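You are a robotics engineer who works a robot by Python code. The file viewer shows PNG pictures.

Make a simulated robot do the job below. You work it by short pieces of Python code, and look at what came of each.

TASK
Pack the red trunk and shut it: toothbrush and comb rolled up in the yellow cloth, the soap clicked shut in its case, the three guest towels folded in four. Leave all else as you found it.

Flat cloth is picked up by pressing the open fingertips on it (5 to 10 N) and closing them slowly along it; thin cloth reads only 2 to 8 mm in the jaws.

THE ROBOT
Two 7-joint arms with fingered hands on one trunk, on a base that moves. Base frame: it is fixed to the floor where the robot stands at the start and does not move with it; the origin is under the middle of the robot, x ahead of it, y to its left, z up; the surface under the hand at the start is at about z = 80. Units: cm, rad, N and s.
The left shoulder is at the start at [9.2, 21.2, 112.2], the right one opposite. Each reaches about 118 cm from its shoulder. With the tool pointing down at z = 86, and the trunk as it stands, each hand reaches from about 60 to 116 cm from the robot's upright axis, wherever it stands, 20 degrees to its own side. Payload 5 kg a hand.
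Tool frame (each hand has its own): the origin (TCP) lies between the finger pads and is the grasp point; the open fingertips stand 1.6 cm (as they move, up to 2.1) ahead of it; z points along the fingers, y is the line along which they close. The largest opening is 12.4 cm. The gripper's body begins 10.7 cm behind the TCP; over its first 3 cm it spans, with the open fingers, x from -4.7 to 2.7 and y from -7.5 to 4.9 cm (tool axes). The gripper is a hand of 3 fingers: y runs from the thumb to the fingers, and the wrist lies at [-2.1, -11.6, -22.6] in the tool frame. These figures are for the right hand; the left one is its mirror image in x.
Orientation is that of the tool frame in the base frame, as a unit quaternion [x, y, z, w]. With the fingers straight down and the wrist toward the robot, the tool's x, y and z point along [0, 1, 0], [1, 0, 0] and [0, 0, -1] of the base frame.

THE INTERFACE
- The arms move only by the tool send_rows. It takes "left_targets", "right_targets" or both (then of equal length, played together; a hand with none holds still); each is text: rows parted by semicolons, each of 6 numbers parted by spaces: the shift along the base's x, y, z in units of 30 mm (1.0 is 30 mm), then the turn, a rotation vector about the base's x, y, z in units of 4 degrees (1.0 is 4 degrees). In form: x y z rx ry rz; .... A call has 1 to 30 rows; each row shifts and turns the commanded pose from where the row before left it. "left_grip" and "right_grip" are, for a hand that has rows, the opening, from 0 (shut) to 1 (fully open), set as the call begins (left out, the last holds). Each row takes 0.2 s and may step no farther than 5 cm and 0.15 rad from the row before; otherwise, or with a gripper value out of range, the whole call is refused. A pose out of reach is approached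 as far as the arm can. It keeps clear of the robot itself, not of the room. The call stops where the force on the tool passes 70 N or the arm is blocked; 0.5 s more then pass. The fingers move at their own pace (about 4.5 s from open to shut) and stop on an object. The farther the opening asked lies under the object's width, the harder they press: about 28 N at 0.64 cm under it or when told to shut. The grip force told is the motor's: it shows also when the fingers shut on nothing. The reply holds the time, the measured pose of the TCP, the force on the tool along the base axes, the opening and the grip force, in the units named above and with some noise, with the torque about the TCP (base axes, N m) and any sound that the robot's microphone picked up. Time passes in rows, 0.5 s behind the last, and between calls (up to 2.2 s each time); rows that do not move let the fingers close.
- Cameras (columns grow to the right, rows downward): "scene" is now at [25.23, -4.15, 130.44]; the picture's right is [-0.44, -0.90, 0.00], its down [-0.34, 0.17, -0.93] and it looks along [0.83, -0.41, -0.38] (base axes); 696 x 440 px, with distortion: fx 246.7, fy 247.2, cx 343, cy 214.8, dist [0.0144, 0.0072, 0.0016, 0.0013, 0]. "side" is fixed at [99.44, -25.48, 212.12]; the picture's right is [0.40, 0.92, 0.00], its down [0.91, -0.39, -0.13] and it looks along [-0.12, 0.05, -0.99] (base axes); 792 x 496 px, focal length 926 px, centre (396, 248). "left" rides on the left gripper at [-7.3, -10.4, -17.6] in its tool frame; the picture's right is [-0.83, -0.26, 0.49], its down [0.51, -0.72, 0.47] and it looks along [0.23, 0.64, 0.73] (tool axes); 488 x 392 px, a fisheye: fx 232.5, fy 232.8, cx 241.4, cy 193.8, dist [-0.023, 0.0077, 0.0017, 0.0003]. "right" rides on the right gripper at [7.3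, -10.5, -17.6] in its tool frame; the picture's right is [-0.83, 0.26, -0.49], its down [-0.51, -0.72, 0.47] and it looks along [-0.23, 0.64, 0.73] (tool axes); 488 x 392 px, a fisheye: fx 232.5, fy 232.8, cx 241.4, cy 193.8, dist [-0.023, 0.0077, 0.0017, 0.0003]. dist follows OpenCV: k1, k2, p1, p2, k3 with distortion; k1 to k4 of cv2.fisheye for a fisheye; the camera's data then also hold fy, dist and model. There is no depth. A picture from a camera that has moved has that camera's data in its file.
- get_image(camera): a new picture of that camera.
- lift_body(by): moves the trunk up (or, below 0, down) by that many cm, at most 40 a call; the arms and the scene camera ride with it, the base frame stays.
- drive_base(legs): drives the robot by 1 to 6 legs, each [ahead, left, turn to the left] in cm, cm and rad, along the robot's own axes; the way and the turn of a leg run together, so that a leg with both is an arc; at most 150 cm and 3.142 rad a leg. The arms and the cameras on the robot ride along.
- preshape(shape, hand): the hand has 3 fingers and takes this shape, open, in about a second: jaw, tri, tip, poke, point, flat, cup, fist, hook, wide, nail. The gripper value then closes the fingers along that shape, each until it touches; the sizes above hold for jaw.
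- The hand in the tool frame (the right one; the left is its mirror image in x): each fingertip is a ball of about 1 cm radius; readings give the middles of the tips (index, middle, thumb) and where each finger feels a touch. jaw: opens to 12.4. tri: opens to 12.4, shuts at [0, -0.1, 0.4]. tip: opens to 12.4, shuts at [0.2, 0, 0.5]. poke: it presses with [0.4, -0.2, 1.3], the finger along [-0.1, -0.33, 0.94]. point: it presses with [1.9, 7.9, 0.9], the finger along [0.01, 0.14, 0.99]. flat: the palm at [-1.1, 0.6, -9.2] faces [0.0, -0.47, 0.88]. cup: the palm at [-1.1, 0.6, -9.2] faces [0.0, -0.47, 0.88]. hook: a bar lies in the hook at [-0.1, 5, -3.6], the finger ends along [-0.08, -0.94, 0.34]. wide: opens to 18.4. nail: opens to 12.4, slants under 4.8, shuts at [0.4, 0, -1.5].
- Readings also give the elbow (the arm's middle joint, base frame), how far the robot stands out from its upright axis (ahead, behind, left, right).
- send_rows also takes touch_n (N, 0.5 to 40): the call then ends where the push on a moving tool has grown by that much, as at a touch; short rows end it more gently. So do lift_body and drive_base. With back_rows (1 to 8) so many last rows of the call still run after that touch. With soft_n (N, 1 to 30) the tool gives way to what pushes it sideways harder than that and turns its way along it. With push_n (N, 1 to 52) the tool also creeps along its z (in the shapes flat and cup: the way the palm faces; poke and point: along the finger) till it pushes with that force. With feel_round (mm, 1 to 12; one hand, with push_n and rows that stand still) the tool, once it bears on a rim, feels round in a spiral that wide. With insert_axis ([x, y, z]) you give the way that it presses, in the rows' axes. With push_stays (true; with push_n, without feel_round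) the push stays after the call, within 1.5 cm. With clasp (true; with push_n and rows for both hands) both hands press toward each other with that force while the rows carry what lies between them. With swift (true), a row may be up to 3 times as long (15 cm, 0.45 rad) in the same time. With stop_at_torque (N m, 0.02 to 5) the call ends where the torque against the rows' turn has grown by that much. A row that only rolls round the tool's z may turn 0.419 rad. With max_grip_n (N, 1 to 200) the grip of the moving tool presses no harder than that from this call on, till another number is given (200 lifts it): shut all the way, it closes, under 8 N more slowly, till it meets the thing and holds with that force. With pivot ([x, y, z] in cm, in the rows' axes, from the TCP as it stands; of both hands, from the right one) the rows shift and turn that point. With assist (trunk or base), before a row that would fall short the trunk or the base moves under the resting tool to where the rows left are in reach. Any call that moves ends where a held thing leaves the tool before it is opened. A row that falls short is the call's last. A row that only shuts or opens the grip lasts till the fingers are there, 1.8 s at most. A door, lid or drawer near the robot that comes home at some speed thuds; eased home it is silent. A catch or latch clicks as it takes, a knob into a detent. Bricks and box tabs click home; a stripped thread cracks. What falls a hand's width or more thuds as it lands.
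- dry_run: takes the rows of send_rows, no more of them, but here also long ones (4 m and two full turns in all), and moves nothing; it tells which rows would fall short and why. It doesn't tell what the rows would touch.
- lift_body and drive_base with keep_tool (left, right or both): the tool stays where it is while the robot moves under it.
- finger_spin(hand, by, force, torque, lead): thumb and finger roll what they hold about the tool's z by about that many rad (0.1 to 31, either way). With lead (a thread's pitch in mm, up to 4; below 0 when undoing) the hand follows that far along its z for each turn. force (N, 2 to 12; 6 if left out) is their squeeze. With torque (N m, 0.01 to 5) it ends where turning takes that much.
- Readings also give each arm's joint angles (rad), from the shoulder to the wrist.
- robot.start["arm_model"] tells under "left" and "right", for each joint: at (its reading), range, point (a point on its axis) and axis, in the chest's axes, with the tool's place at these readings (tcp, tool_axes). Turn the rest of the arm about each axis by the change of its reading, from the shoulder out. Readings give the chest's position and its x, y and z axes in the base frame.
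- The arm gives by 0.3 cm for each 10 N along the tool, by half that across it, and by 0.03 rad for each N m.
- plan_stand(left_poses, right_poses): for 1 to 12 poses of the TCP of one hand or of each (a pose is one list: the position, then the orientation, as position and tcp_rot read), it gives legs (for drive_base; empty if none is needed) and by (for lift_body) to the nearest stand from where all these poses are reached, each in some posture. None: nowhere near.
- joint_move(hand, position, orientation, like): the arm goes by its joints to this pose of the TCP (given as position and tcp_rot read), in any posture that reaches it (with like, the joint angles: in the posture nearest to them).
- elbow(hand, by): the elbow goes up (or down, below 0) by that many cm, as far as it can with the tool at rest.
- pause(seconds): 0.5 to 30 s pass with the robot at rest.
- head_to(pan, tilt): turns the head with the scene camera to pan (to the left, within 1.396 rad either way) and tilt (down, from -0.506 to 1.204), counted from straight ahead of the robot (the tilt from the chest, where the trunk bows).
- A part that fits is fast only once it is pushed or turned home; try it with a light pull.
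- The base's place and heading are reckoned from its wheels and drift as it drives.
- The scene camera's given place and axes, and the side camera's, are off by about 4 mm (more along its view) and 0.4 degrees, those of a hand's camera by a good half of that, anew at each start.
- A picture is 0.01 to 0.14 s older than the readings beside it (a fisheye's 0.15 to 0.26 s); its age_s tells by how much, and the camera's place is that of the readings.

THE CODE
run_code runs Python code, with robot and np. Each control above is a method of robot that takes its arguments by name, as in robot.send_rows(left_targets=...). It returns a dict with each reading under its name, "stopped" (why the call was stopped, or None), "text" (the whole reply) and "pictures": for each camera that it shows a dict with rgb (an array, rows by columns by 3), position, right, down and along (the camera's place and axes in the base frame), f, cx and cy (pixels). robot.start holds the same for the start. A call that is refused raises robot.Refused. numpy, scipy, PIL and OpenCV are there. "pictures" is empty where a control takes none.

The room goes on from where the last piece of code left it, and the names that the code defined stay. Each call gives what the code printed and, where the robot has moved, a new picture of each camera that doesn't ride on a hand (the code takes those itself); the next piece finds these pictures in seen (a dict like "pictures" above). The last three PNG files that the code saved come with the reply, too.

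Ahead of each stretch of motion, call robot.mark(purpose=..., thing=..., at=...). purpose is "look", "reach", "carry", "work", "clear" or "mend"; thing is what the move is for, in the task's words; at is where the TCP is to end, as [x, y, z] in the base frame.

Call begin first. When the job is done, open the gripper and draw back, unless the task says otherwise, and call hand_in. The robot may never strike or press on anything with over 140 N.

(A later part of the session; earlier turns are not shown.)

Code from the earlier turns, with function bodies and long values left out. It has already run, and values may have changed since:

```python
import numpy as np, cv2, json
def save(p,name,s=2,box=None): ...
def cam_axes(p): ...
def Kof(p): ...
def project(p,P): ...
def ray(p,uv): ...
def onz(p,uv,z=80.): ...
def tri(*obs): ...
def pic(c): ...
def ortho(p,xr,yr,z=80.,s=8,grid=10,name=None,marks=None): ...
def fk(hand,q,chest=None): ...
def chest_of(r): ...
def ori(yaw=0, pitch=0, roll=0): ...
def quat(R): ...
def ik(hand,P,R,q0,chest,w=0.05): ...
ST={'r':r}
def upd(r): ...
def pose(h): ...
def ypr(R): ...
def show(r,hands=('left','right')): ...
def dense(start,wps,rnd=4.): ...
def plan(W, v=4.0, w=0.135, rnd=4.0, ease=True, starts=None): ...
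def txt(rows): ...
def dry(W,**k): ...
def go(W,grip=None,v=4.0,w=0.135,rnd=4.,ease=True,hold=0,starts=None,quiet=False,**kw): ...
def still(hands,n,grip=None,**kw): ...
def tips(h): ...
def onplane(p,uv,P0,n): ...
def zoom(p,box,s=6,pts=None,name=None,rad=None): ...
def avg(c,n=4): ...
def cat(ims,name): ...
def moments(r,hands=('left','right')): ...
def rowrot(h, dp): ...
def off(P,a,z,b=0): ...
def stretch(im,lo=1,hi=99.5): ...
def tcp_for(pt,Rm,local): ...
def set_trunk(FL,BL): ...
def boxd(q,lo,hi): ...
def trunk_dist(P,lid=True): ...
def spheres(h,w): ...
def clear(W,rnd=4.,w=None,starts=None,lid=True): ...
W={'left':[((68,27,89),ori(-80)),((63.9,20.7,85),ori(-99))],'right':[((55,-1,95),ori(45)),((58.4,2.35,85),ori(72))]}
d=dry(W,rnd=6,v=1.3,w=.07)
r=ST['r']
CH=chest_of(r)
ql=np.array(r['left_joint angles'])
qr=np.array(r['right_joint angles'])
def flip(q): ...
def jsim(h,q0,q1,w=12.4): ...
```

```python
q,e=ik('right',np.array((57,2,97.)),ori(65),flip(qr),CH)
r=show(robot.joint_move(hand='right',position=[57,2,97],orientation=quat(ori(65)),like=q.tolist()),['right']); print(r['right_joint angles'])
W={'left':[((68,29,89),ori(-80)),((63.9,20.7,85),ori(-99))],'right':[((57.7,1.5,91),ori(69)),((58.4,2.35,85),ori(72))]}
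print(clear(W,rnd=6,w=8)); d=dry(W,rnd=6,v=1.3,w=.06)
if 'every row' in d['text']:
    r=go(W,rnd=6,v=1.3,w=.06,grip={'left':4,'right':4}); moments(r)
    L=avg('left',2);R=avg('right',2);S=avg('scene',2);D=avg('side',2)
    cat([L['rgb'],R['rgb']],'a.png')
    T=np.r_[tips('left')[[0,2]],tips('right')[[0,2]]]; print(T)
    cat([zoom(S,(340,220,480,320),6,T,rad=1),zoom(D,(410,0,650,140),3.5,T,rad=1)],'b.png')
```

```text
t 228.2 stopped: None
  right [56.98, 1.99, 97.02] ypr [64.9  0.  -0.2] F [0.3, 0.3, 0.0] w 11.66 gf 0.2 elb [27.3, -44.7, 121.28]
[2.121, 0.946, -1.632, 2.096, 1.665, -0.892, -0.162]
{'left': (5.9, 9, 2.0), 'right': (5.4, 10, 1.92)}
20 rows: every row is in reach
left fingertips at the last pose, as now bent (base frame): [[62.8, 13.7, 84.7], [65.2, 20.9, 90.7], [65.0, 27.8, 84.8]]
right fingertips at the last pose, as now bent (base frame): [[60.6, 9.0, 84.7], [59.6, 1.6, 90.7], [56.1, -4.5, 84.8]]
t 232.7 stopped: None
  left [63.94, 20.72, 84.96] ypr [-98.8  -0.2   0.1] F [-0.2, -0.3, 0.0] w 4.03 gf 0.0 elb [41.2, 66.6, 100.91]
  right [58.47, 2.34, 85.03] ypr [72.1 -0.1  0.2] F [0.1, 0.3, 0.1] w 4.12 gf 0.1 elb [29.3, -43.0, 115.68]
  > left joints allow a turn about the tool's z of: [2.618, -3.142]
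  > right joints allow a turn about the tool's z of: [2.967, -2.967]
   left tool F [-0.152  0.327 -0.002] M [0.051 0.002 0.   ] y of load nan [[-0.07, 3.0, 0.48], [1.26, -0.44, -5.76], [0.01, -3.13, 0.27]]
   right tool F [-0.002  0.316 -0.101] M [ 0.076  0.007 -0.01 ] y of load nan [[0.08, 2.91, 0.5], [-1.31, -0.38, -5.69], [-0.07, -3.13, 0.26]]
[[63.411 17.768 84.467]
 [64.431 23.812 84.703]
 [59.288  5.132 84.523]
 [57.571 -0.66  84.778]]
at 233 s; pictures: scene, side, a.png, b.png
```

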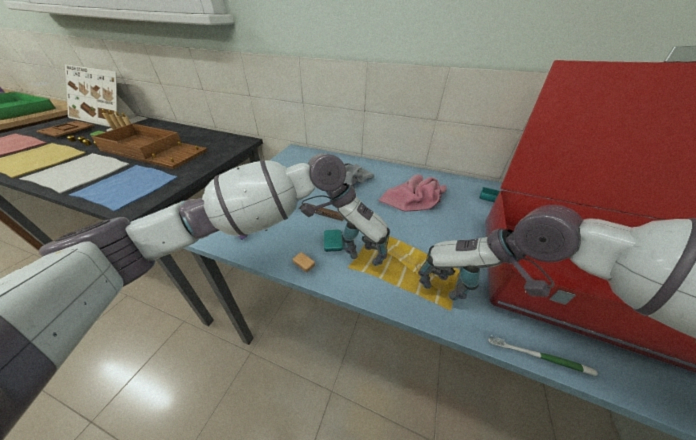

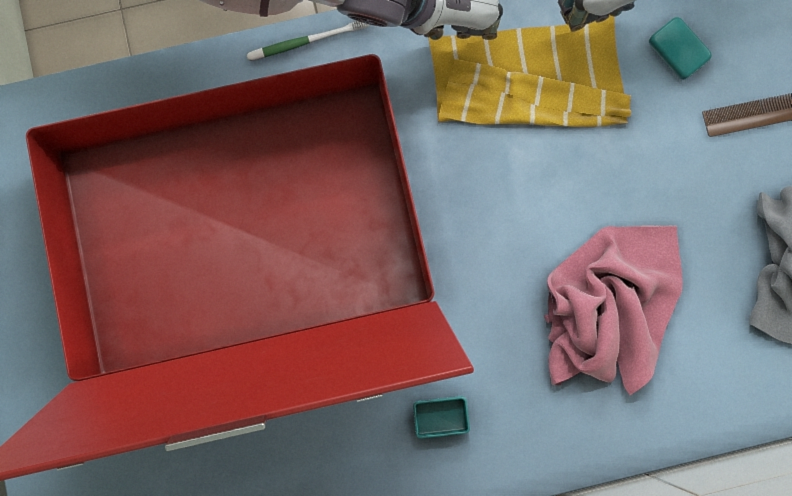

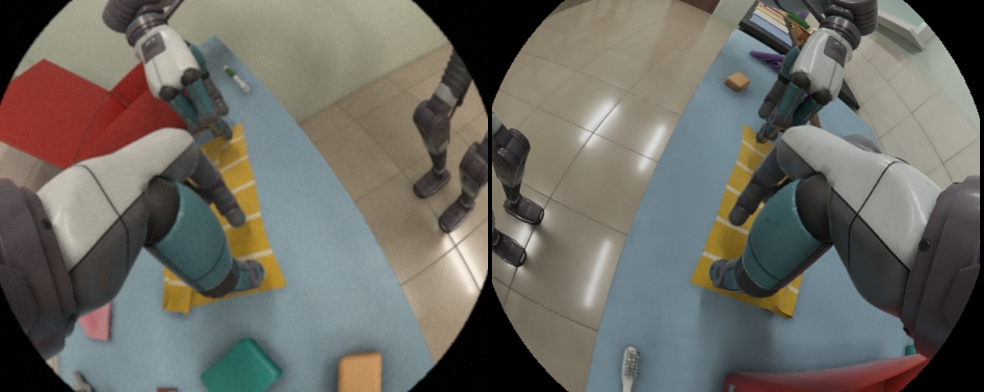

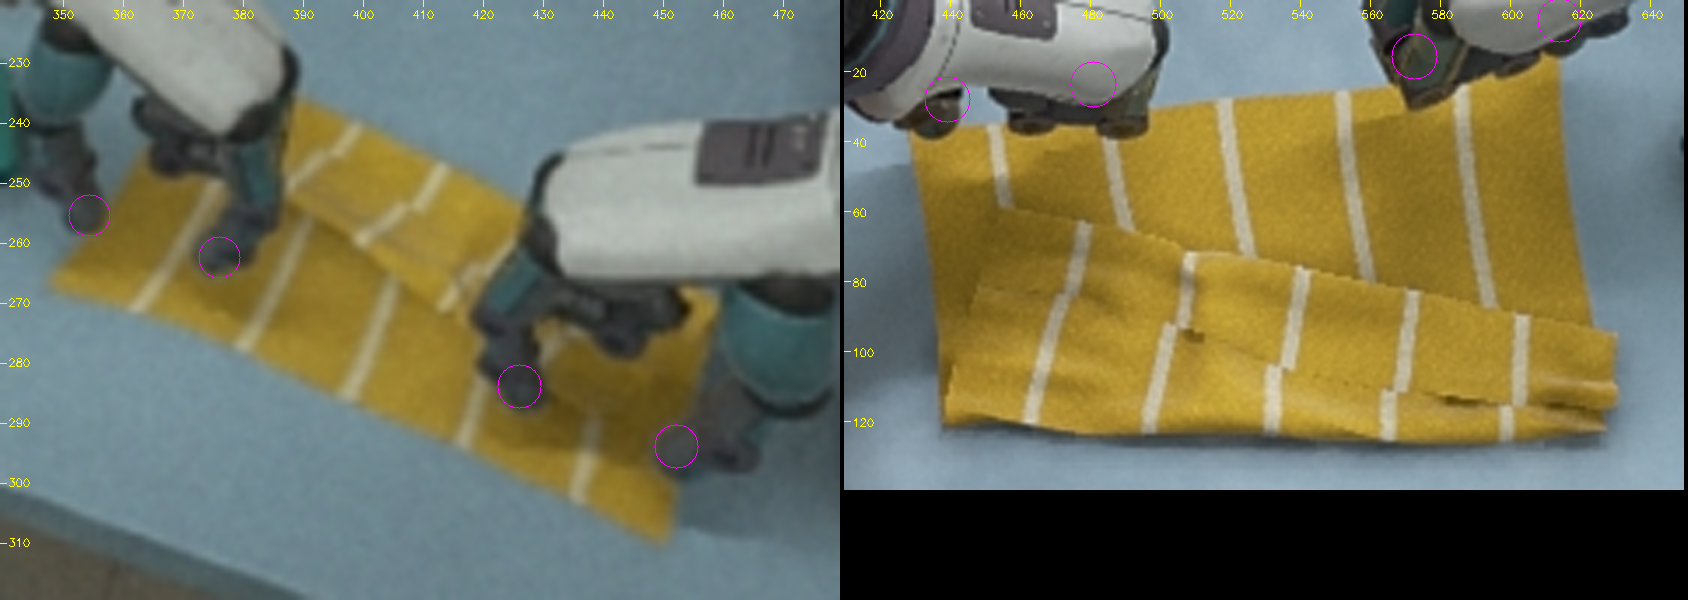

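```python
cat([ortho(L,(54,72),(10,30),z=80.0,s=26,grid=2,marks=T[:2]),ortho(S,(50,72),(-6,30),z=80.1,s=22,grid=2,marks=T),ortho(R,(50,68),(-6,12),z=80.2,s=22,grid=2,marks=T[2:])],'a.png')
```

```text
at 233 s; pictures: a.png
```

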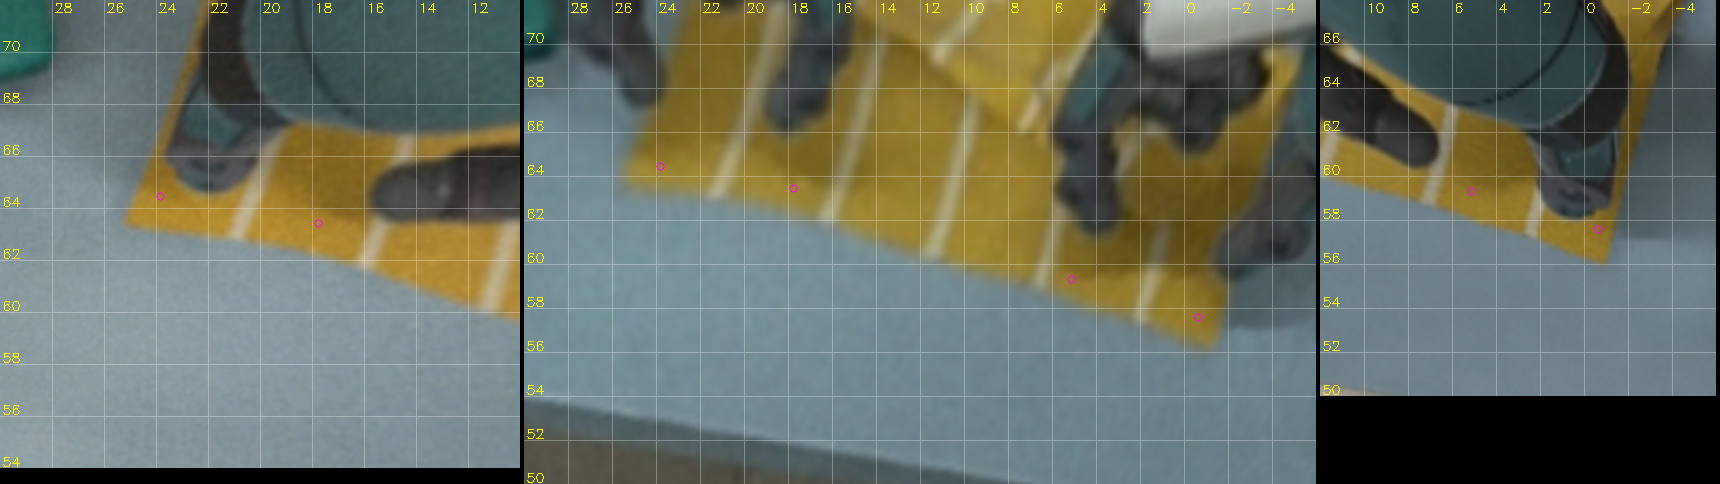

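```python
M0={h:np.array(ST['r'][h+'_moment']) for h in ('left','right')}
def bal(r,hands=('left','right')):
    out={}
    for h in hands:
        p,Rm=pose(h); F=np.array(r.get(h+'_mean force',r[h+'_wrist_force']))@Rm; M=(np.array(r[h+'_moment'])-M0[h])@Rm
        out[h]=round(100*(M[0]+0.016*F[1])/F[2],1) if abs(F[2])>1 else None
    print('  load at tool y:',out); return out
go({'left':[((63.9,20.75,81.7),ori(-99,0))],'right':[((58.4,2.5,82.0),ori(72,0))]},v=1.3,quiet=True)
r=still(['left','right'],6,push_n=7); bal(r)
```

```text
t 235.8 stopped: None
  left [63.84, 20.7, 81.52] ypr [-99.3   0.3   0.3] F [0.1, -0.3, 7.3] w 3.68 gf 0.0 elb [40.39, 66.5, 99.8]
  right [58.44, 2.69, 81.83] ypr [71.9  0.5 -0. ] F [0.7, 1.8, 6.8] w 3.54 gf 1.2 elb [29.5, -42.6, 114.01]
  > left_mean force: [0.45, -0.27, 5.91]
  > left_touch: [[-0.48, 3.2, 1.61], -, [-0.52, -3.57, 1.71]]
  > right_mean force: [0.45, 0.75, 5.68]
  > right_touch: [[0.52, 2.76, 1.64], -, -]
  > left joints allow a turn about the tool's z of: [2.618, -2.269]
  > right joints allow a turn about the tool's z of: [2.967, -2.967]
  load at tool y: {'left': np.float64(-3.1), 'right': np.float64(3.0)}
at 236 s; pictures: scene, side
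```

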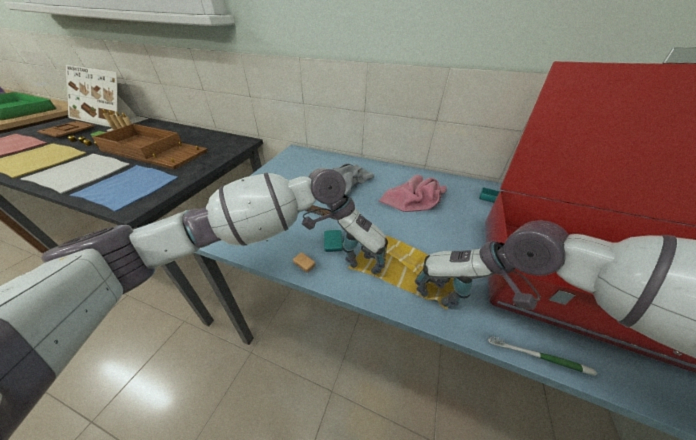

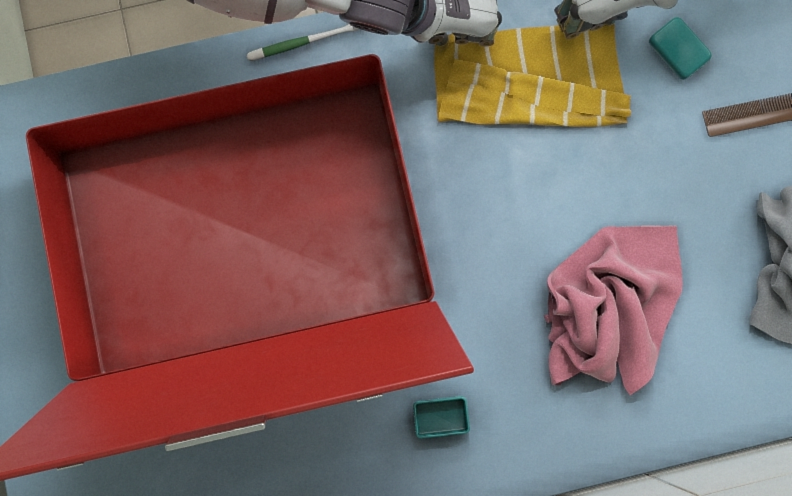

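```python
def closing_dir(h): 
    d=pose(h)[1][:,1].copy(); d[2]=0; return d/np.linalg.norm(d)
rr=np.zeros((3,6)); rr[0]=rowrot('right',1.0)
r=show(robot.send_rows(left_targets=txt(np.zeros((3,6))),right_targets=txt(rr),push_n=7)); bal(r)
rows={}
for h in ('left','right'):
    a=np.zeros((12,6)); a[:7,:3]=closing_dir(h)*1.9/7/3; rows[h+'_targets']=txt(a)
r=show(robot.send_rows(**rows,left_grip=0,right_grip=0,push_n=7,max_grip_n=7.5)); moments(r)
r=still(['left','right'],3,grip={'left':0,'right':0},push_n=4,max_grip_n=20)
L=avg('left',2);R=avg('right',2);S=avg('scene',2)
cat([zoom(L,(170,150,330,320),3.5),zoom(R,(160,150,320,320),3.5),zoom(S,(340,220,480,320),5)],'a.png')
```

```text
t 236.9 stopped: None
  left [63.84, 20.71, 81.5] ypr [-99.3   0.3   0.3] F [-1.3, -0.4, 7.9] w 3.83 gf 0.0 elb [40.52, 66.49, 99.8]
  right [58.39, 2.6, 81.85] ypr [71.9  0.9 -0.3] F [0.2, 2.2, 6.2] w 3.42 gf 0.2 elb [29.19, -42.78, 113.9]
  > left_mean force: [-0.44, -0.1, 7.19]
  > left_touch: [[-0.53, 3.23, 1.68], -, [-0.5, -3.54, 1.63]]
  > right_mean force: [0.15, 0.8, 7.32]
  > right_touch: [-, -, [0.54, -2.84, 1.61]]
  > left joints allow a turn about the tool's z of: [2.618, -2.269]
  > right joints allow a turn about the tool's z of: [2.967, -2.967]
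  load at tool y: {'left': np.float64(-0.6), 'right': np.float64(-2.5)}
t 239.9 stopped: None
  left [63.54, 18.87, 81.6] ypr [-99.2   0.1  -0.1] F [-0.4, 1.5, 7.8] w 0.0 gf 7.5 elb [41.2, 65.29, 99.38]
  right [58.87, 4.33, 81.92] ypr [71.9  1.  -0.3] F [-0.2, -1.4, 5.7] w 0.0 gf 7.4 elb [30.52, -41.79, 113.58]
  > left_mean force: [-0.29, 0.81, 7.76]
  > left_touch: [-, -, [-0.26, -1.79, 1.81]]
  > right_mean force: [-0.35, -1.45, 6.29]
  > right_touch: [-, -, [0.36, -1.63, 1.71]]
  > left joints allow a turn about the tool's z of: [2.618, -3.142]
  > right joints allow a turn about the tool's z of: [2.793, -2.967]
   left tool F [-0.43  -0.737 -7.761] M [ 0.227 -0.037 -0.   ] y of load -2.8 [[-0.43, 0.68, 0.58], [1.3, -0.54, -6.88], [0.11, -1.27, 0.48]]
   right tool F [-0.151 -1.379 -6.314] M [ 0.177 -0.005 -0.011] y of load -2.5 [[0.42, 0.62, 0.52], [-1.18, -0.39, -6.92], [-0.12, -1.2, 0.39]]
t 240.8 stopped: None
  left [63.57, 18.83, 81.59] ypr [-99.2   0.2  -0.1] F [-0.7, 0.0, 4.1] w 0.0 gf 19.9 elb [41.19, 65.22, 99.42]
  right [58.86, 4.39, 81.89] ypr [71.9  1.  -0.2] F [0.1, 0.0, 2.4] w 0.0 gf 20.4 elb [30.52, -41.79, 113.58]
  > left_mean force: [-0.26, 0.39, 4.88]
  > left_touch: [-, -, [-0.26, -1.68, 1.72]]
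  > right_mean force: [-0.53, -0.46, 4.65]
  > right_touch: [-, -, [0.3, -1.69, 1.59]]
  > left joints allow a turn about the tool's z of: [2.618, -3.142]
  > right joints allow a turn about the tool's z of: [2.793, -2.967]
at 241 s; pictures: scene, side, a.png
```

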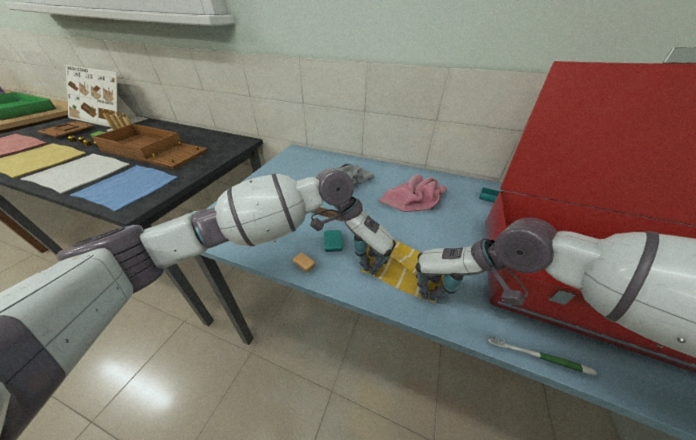

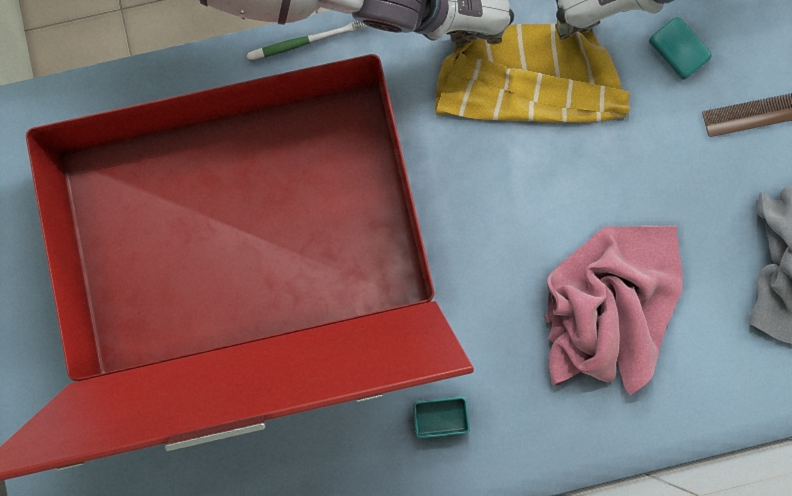

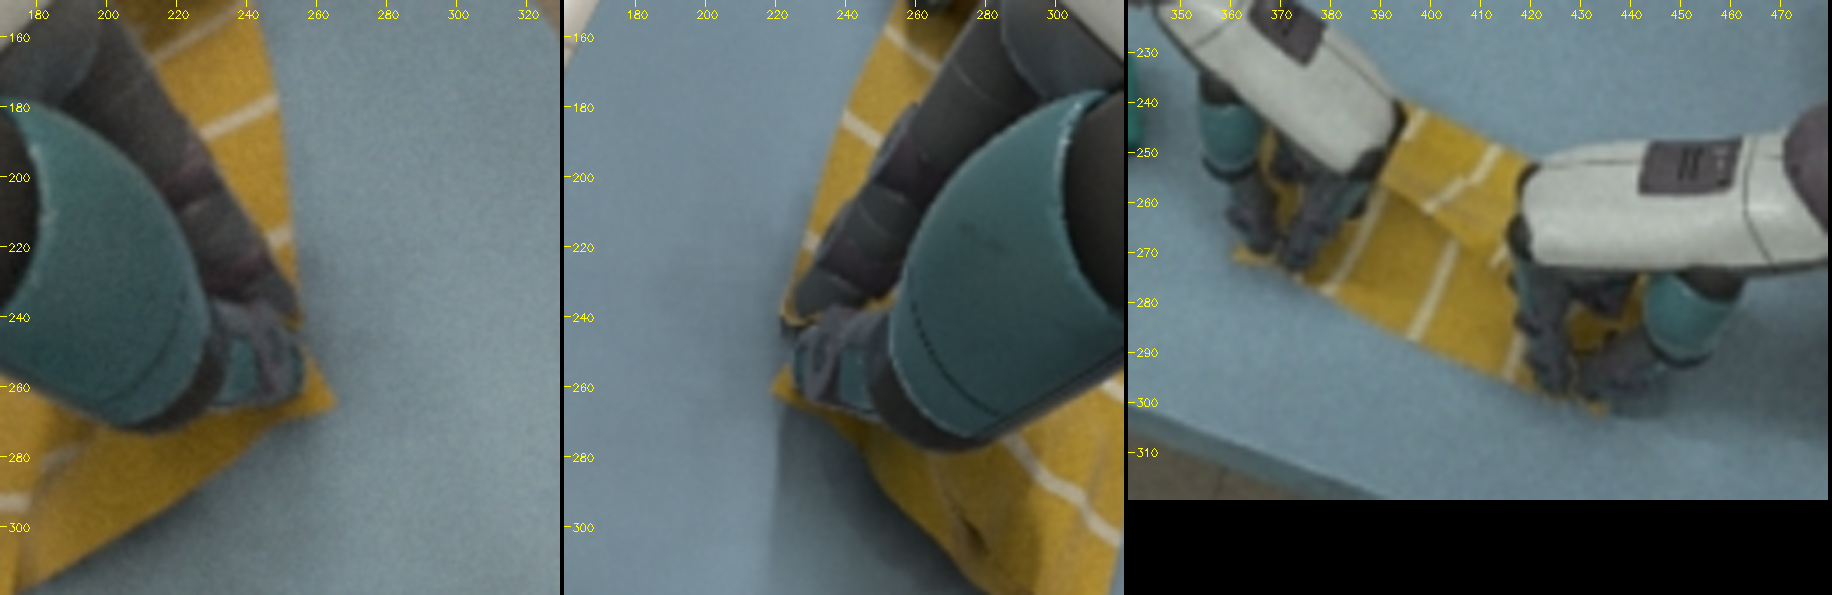

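```python
robot.mark(purpose='mend',thing='yellow cloth, lift and lay flat',at=[86,7,110])
PL,_=pose('left');PR,_=pose('right')
r=go({'left':[(off(PL,0.5,5),None)],'right':[(off(PR,0.5,5),None)]},v=1.5)
sep=np.linalg.norm((PL-PR)[:2]); print(sep)
def pair(c,z,sep,yl=-100,yr=80,ang=-10,pl=0,dz=0.3):
    c=np.array([c[0],c[1],z],float); t=np.radians(ang); v_=np.array([-np.sin(t),np.cos(t),0])
    return (c+v_*sep/2,ori(yl+ang+10,pl)),(c-v_*sep/2+[0,0,dz],ori(yr+ang+10,pl))
def pairs(lst):
    return {'left':[a for a,b in lst],'right':[b for a,b in lst]}
if min(r['left_gripper_force'],r['right_gripper_force'])>10:
    W=pairs([pair((68,11),98,sep),pair((82,8),111,sep)])
    print(clear(W,rnd=8)); d=dry(W,rnd=8,v=3)
    if 'every row' in d['text']:
        r=go(W,rnd=8,v=3)
S=avg('scene',2); zoom(S,(300,60,520,300),4,name='a.png')
```

```text
t 242.2 stopped: None
  left [64.08, 18.81, 86.44] ypr [-99.3   0.4  -0.1] F [-0.5, -0.3, -0.2] w 0.0 gf 20.2 elb [42.29, 65.08, 100.98]
  right [59.39, 4.26, 86.67] ypr [71.9  1.1 -0.2] F [0.1, 0.6, 0.0] w 0.0 gf 19.6 elb [30.37, -42.2, 115.3]
  > left joints allow a turn about the tool's z of: [2.618, -3.142]
  > right joints allow a turn about the tool's z of: [2.793, -2.967]
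15.188735957939356
{'left': (7.3, 9, 0.0), 'right': (7.0, 10, 0.08)}
13 rows: every row is in reach
left fingertips at the last pose, as now bent (base frame): [[82.9, 14.8, 110.3], [84.7, 15.5, 118.0], [83.6, 16.5, 110.5]]
right fingertips at the last pose, as now bent (base frame): [[80.3, 1.1, 110.8], [81.8, 0.0, 118.4], [80.6, -0.7, 110.9]]
t 245.4 stopped: None
  left [83.31, 15.38, 110.97] ypr [-99.8  -0.2  -0. ] F [-0.2, -0.4, -0.1] w 0.0 gf 20.1 elb [54.29, 49.89, 115.89]
  right [80.69, 0.54, 111.31] ypr [80.  -0.   0.3] F [0.1, 0.5, -0.1] w 0.0 gf 20.3 elb [41.8, -30.21, 125.19]
  > left joints allow a turn about the tool's z of: [0.873, -4.014]
  > right joints allow a turn about the tool's z of: [3.84, -1.047]
at 246 s; pictures: scene, side, a.png
```

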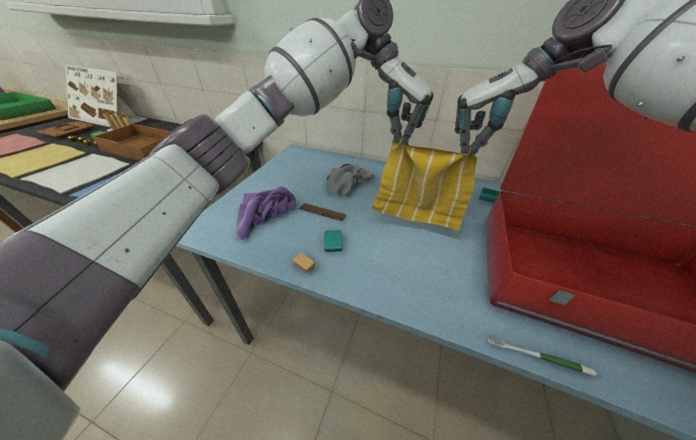

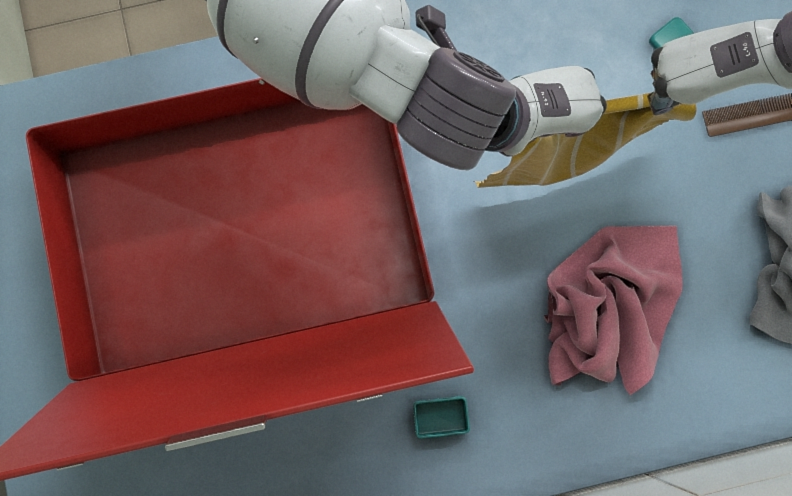

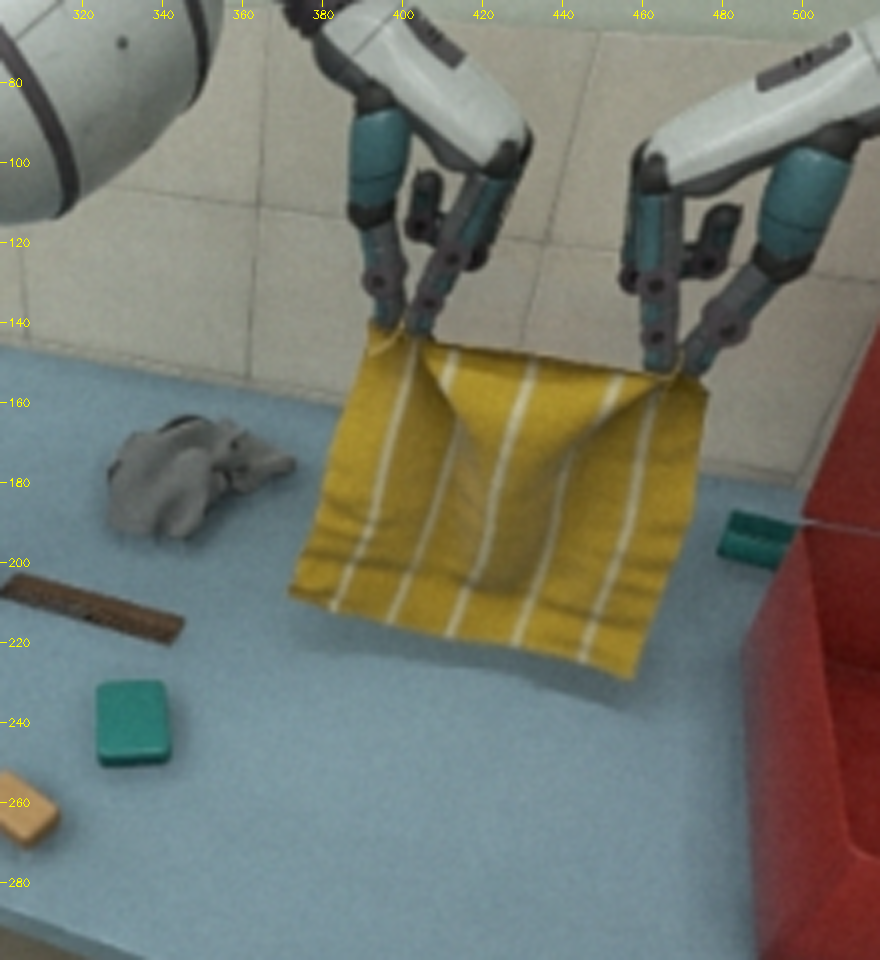

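```python
W=pairs([pair((90.5,6.5),110.5,sep),pair((62,11.6),83.3,sep),pair((59.3,12.1),81.9,sep)])
print(clear(W,rnd=2)); d=dry(W,rnd=2,v=2.5)
if 'every row' in d['text']:
    r=go({h:W[h][:1] for h in W},v=2,quiet=True)
    r=go({h:W[h][1:] for h in W},rnd=2,v=2.2)
S=avg('scene',2); zoom(S,(320,180,500,330),5,name='a.png')
```

```text
{'left': (2.8, 9, 3.0), 'right': (3.1, 9, 3.0)}
22 rows: every row is in reach
left fingertips at the last pose, as now bent (base frame): [[60.1, 18.9, 81.2], [61.9, 19.6, 88.9], [60.9, 20.6, 81.3]]
right fingertips at the last pose, as now bent (base frame): [[57.5, 5.1, 81.7], [59.0, 4.0, 89.3], [57.8, 3.3, 81.8]]
t 254.8 stopped: None
  left [60.67, 19.57, 81.99] ypr [-100.     0.2    0. ] F [0.1, -0.6, -0.2] w 0.0 gf 20.3 elb [39.79, 66.91, 99.31]
  right [57.93, 4.62, 82.3] ypr [80.2  0.1 -0.2] F [0.3, 0.5, -0.1] w 0.0 gf 20.8 elb [31.12, -41.3, 113.4]
  > left joints allow a turn about the tool's z of: [2.618, -2.094]
  > right joints allow a turn about the tool's z of: [2.967, -2.793]
at 255 s; pictures: scene, side, a.png
```

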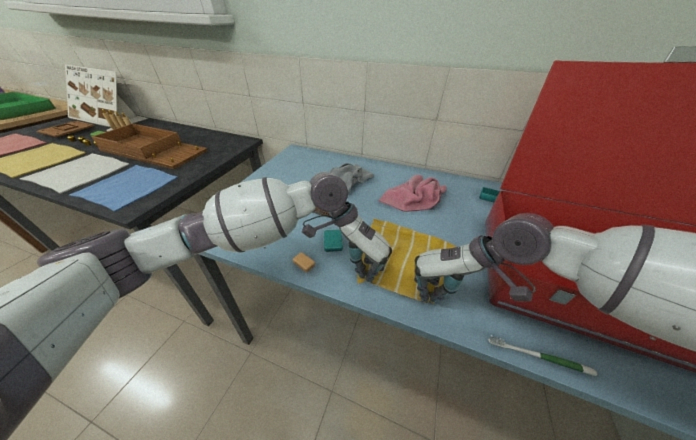

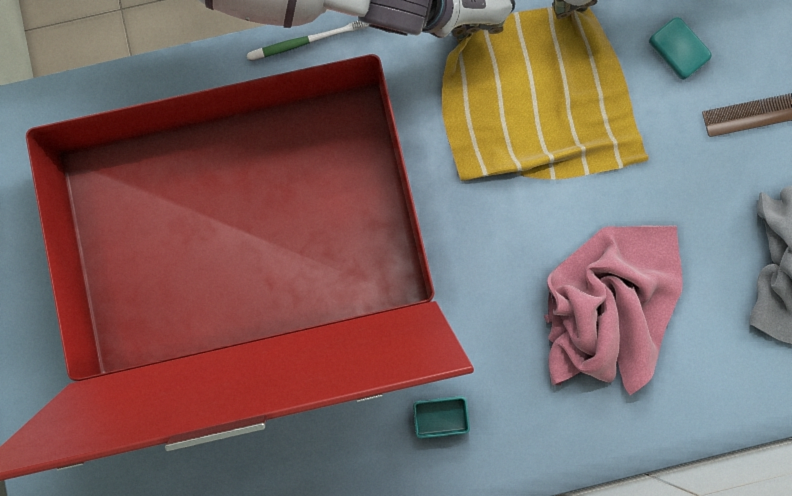

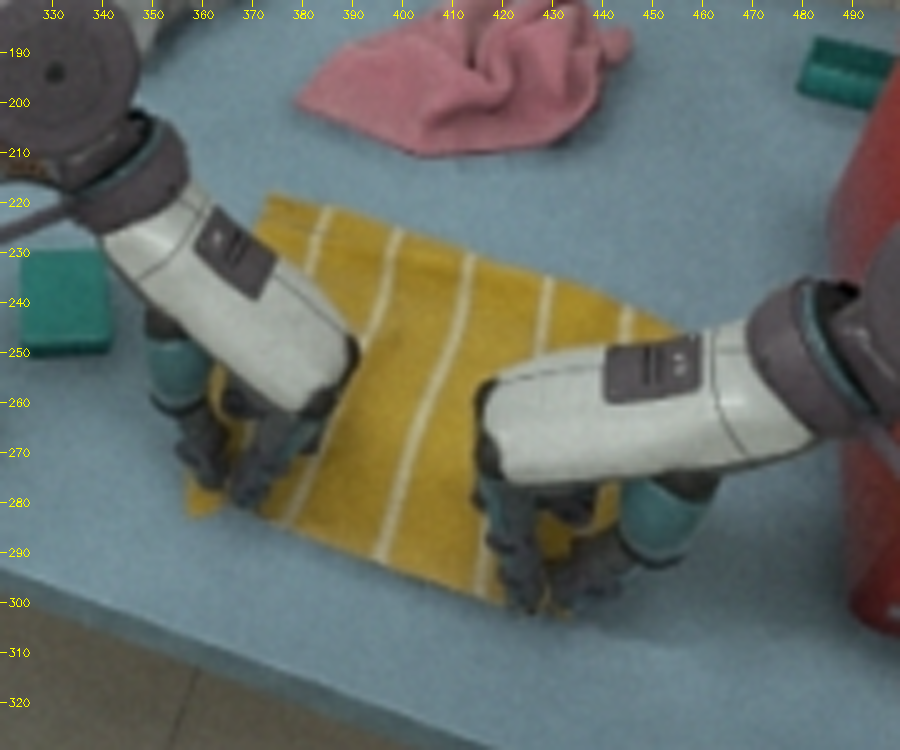

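```python
D=avg('side',4); ortho(D,(54,92),(-10,30),z=80.2,s=26,grid=2,name='a.png')
```

```text
at 256 s; pictures: a.png
```

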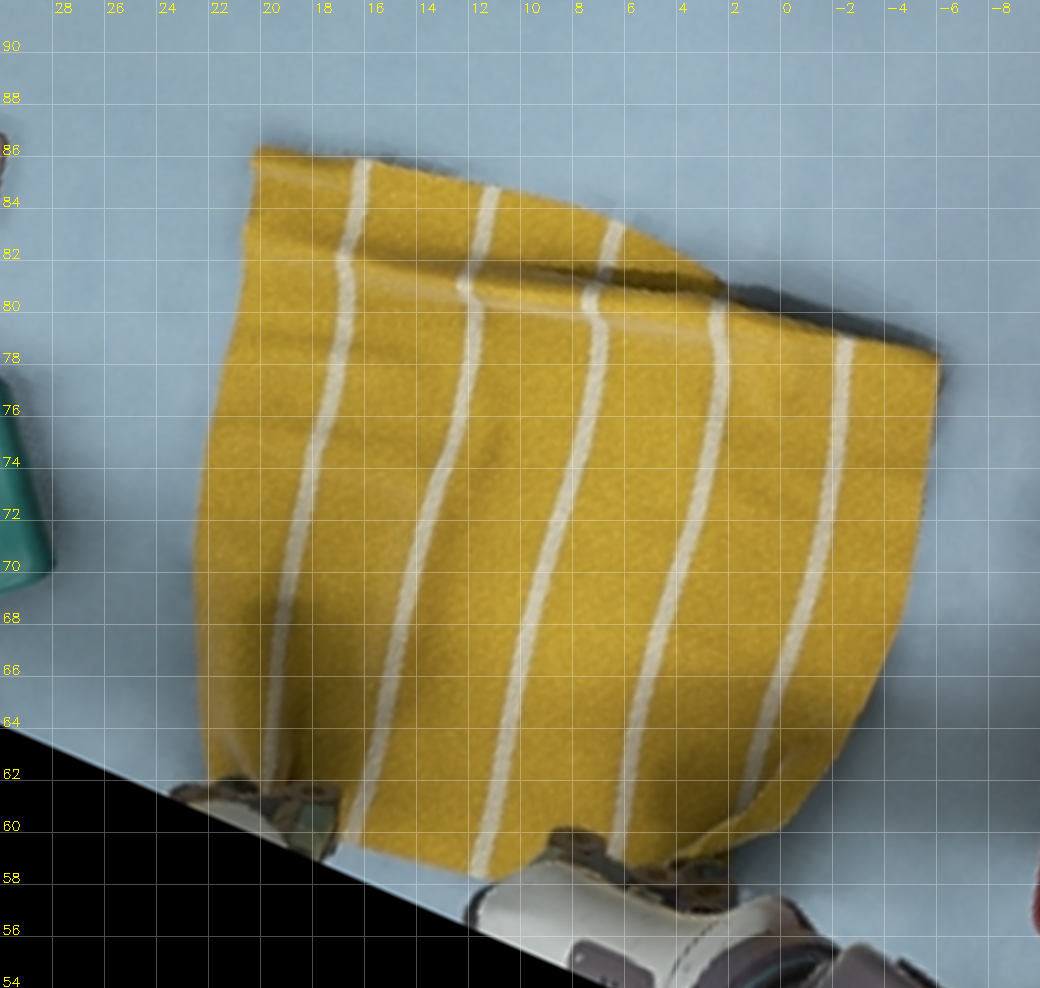

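```python
W=pairs([pair((58.5,12.3),110,sep),pair((84.5,7.7),83.3,sep),pair((87.3,7.2),81.9,sep)])
print(clear(W,rnd=2)); d=dry(W,rnd=2,v=2.5)
if 'every row' in d['text']:
    r=go({h:W[h][:1] for h in W},v=3,quiet=True)
    S=avg('scene',2); zoom(S,(280,60,560,340),3,name='b.png')
    r=go({h:W[h][1:] for h in W},rnd=2,v=2.2)
S=avg('scene',3); ortho(S,(50,96),(-12,32),z=80.2,s=22,grid=2,name='a.png')
```

```text
{'left': (2.8, 9, 3.0), 'right': (3.1, 9, 3.0)}
29 rows: every row is in reach
left fingertips at the last pose, as now bent (base frame): [[88.3, 14.1, 81.2], [90.0, 14.8, 88.9], [89.0, 15.8, 81.3]]
right fingertips at the last pose, as now bent (base frame): [[85.5, 0.3, 81.6], [87.1, -0.8, 89.2], [85.8, -1.5, 81.7]]
t 264.3 stopped: None
  left [88.6, 14.64, 81.93] ypr [-100.1    0.1    0.2] F [-0.5, -1.2, 0.5] w 0.0 gf 20.1 elb [52.67, 44.9, 104.61]
  right [85.92, -0.31, 82.25] ypr [79.7  0.2  0.2] F [0.5, 1.4, 0.2] w 0.0 gf 20.0 elb [44.09, -24.78, 111.08]
  > left joints allow a turn about the tool's z of: [0.349, -3.665]
  > right joints allow a turn about the tool's z of: [3.665, -0.524]
at 265 s; pictures: scene, side, b.png, a.png
```

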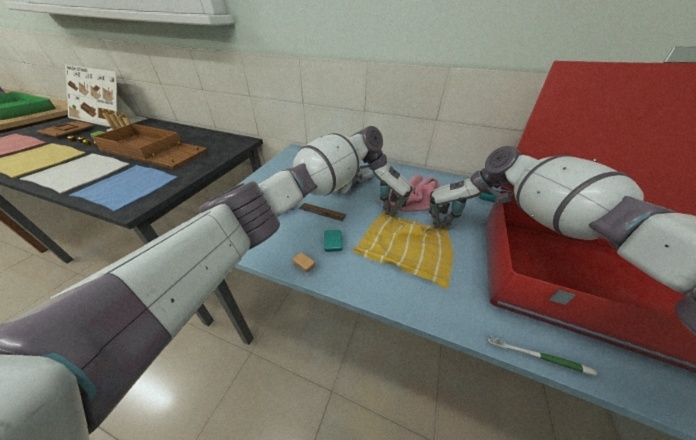

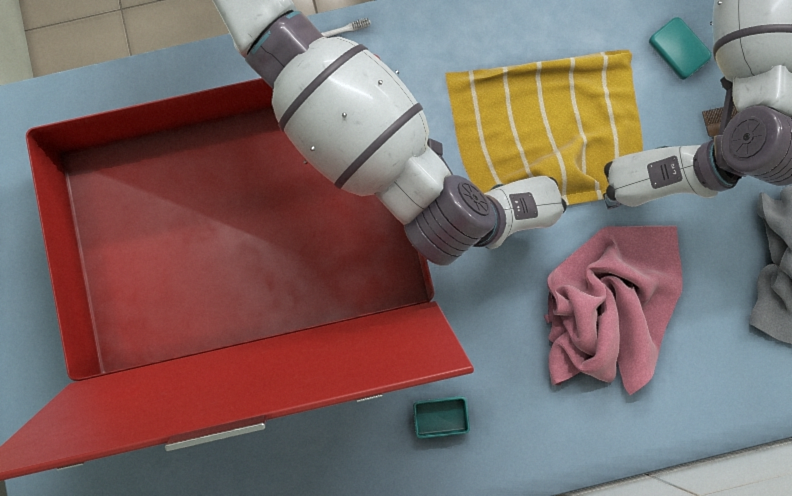

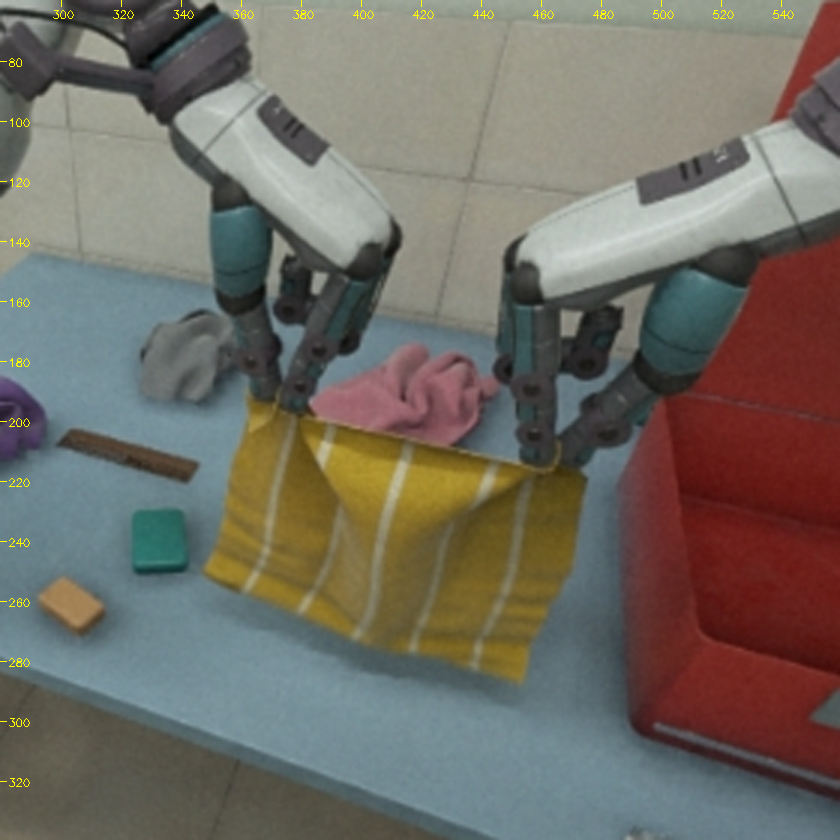

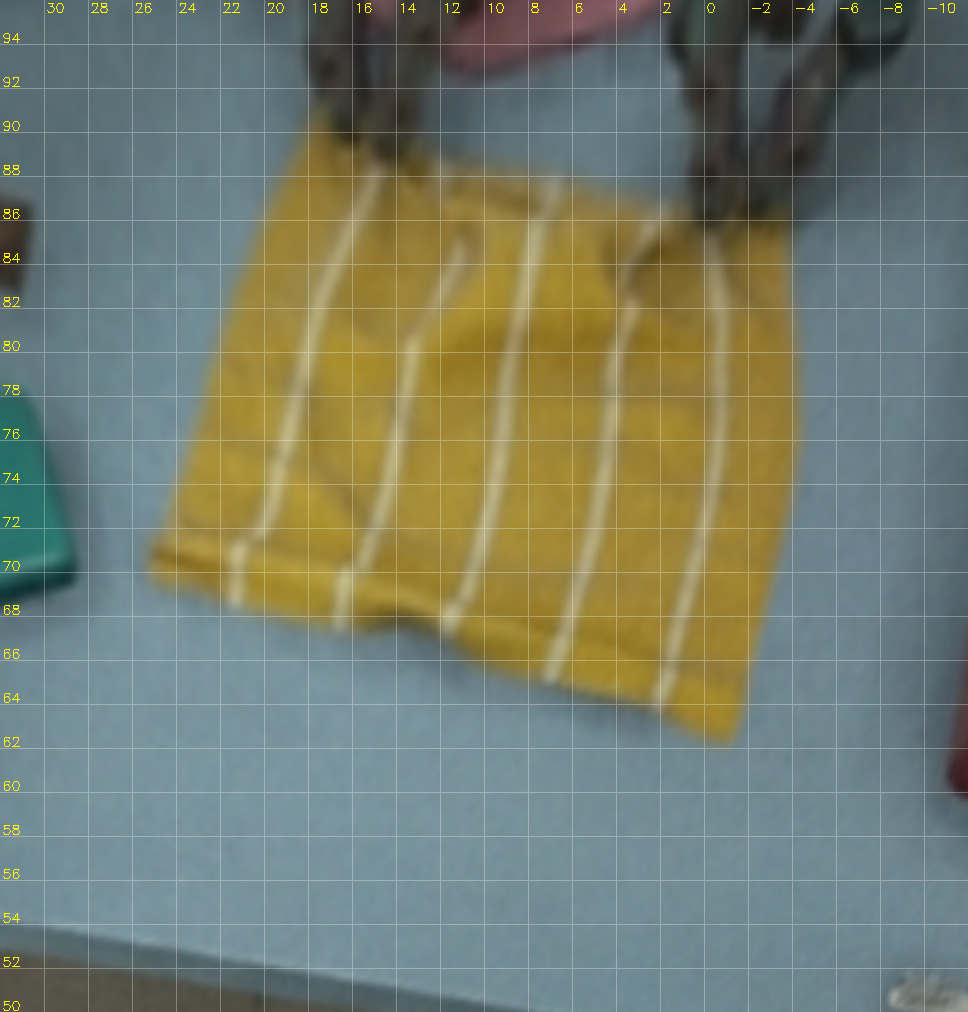

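```python
D=avg('side',4); ortho(D,(54,92),(-10,30),z=80.2,s=26,grid=2,name='a.png')
L=avg('left',2);R=avg('right',2); cat([zoom(L,(100,0,488,392),2),zoom(R,(0,0,388,392),2)],'b.png')
```

```text
at 265 s; pictures: a.png, b.png
```

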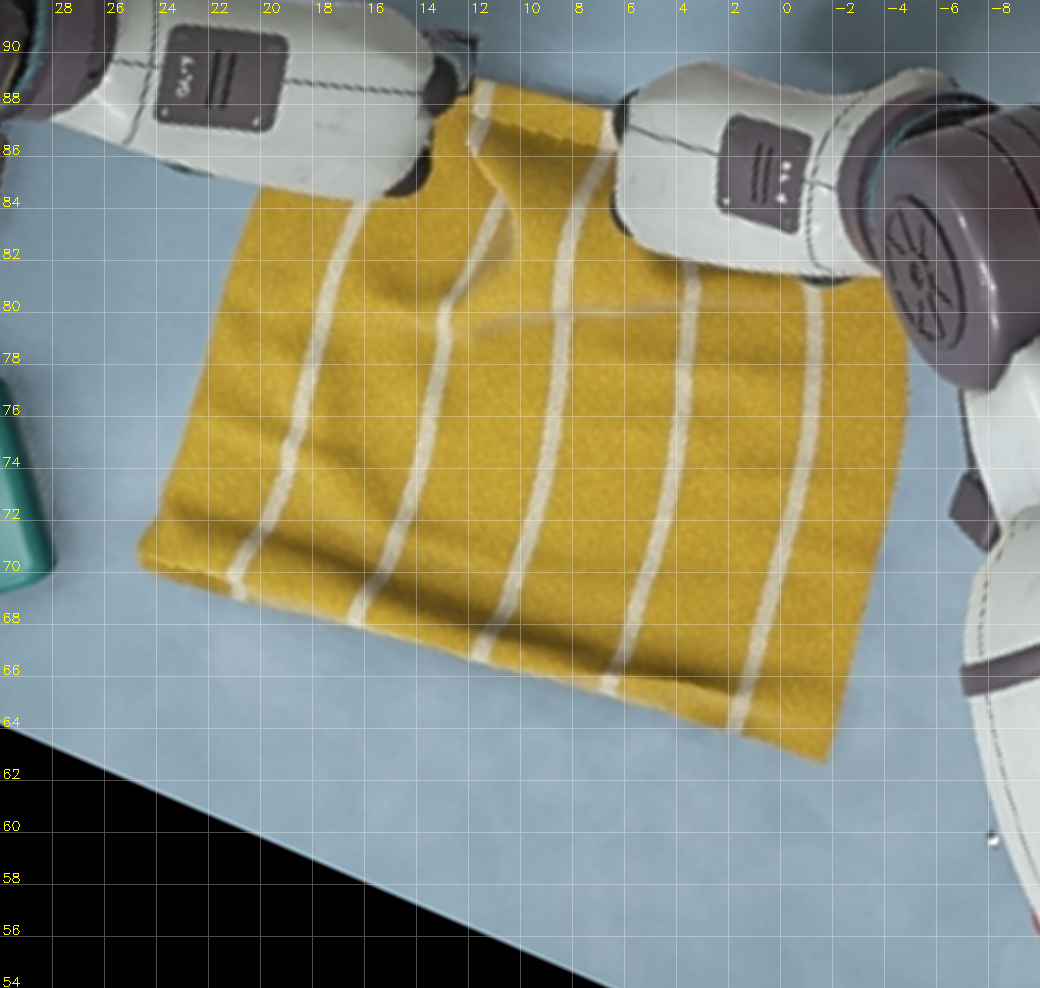

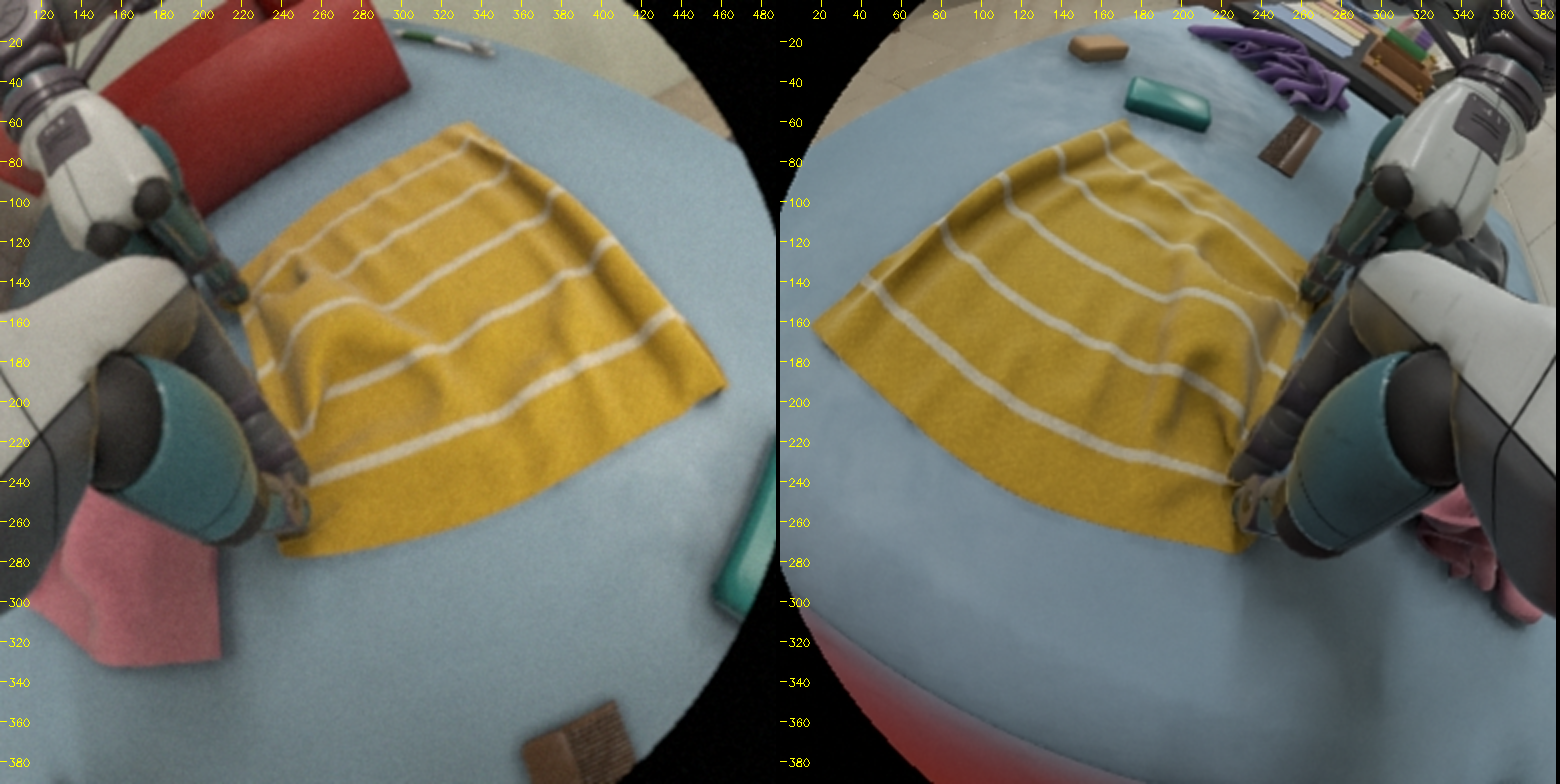

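```python
M0={h:np.array(ST['r'][h+'_moment']) for h in ('left','right')}
PL,_=pose('left');PR,_=pose('right')
r=go({'left':[(off(PL,0.3,-0.25),ori(-100,0.4))],'right':[(off(PR,0.3,-0.25),ori(80,0.9))]},v=0.5,ease=False,hold=3,push_n=3); bal(r)
rows={}
for h in ('left','right'):
    a=np.zeros((10,6)); a[2:10,:3]=-closing_dir(h)*2.2/8/3; rows[h+'_targets']=txt(a)
r=show(robot.send_rows(**rows,left_grip=4.6/12.4,right_grip=4.6/12.4,push_n=3)); bal(r)
L=avg('left',2);R=avg('right',2); cat([zoom(L,(100,0,488,392),2),zoom(R,(0,0,388,392),2)],'b.png')
```

```text
t 265.9 stopped: None
  left [88.84, 14.55, 81.56] ypr [-100.1    0.2   -0.1] F [-0.8, -0.8, 3.5] w 0.0 gf 20.1 elb [52.8, 44.19, 104.61]
  right [86.15, -0.36, 81.94] ypr [80.2  0.8 -0.3] F [0.8, 1.3, 3.3] w 0.0 gf 20.1 elb [44.12, -24.6, 110.7]
  > left_mean force: [-0.4, -0.9, 2.6]
  > right_mean force: [0.63, 1.19, 2.72]
  > left joints allow a turn about the tool's z of: [0.349, -3.665]
  > right joints allow a turn about the tool's z of: [3.491, -0.524]
  load at tool y: {'left': np.float64(-1.6), 'right': np.float64(-1.2)}
t 269.1 stopped: None
  left [89.23, 16.78, 81.45] ypr [-100.1    0.4   -0.1] F [-0.3, -1.5, 3.9] w 2.55 gf 0.7 elb [52.71, 45.22, 104.59]
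  right [85.79, -2.5, 81.9] ypr [80.2  0.7 -0.3] F [0.9, 2.3, 4.1] w 4.58 gf 0.0 elb [43.5, -25.8, 110.6]
  > right_touch: [-, -, [0.56, -3.8, 1.6]]
  > left joints allow a turn about the tool's z of: [0.349, -3.665]
  > right joints allow a turn about the tool's z of: [3.665, -0.524]
  load at tool y: {'left': np.float64(5.2), 'right': np.float64(-3.2)}
at 269 s; pictures: scene, side, b.png
```

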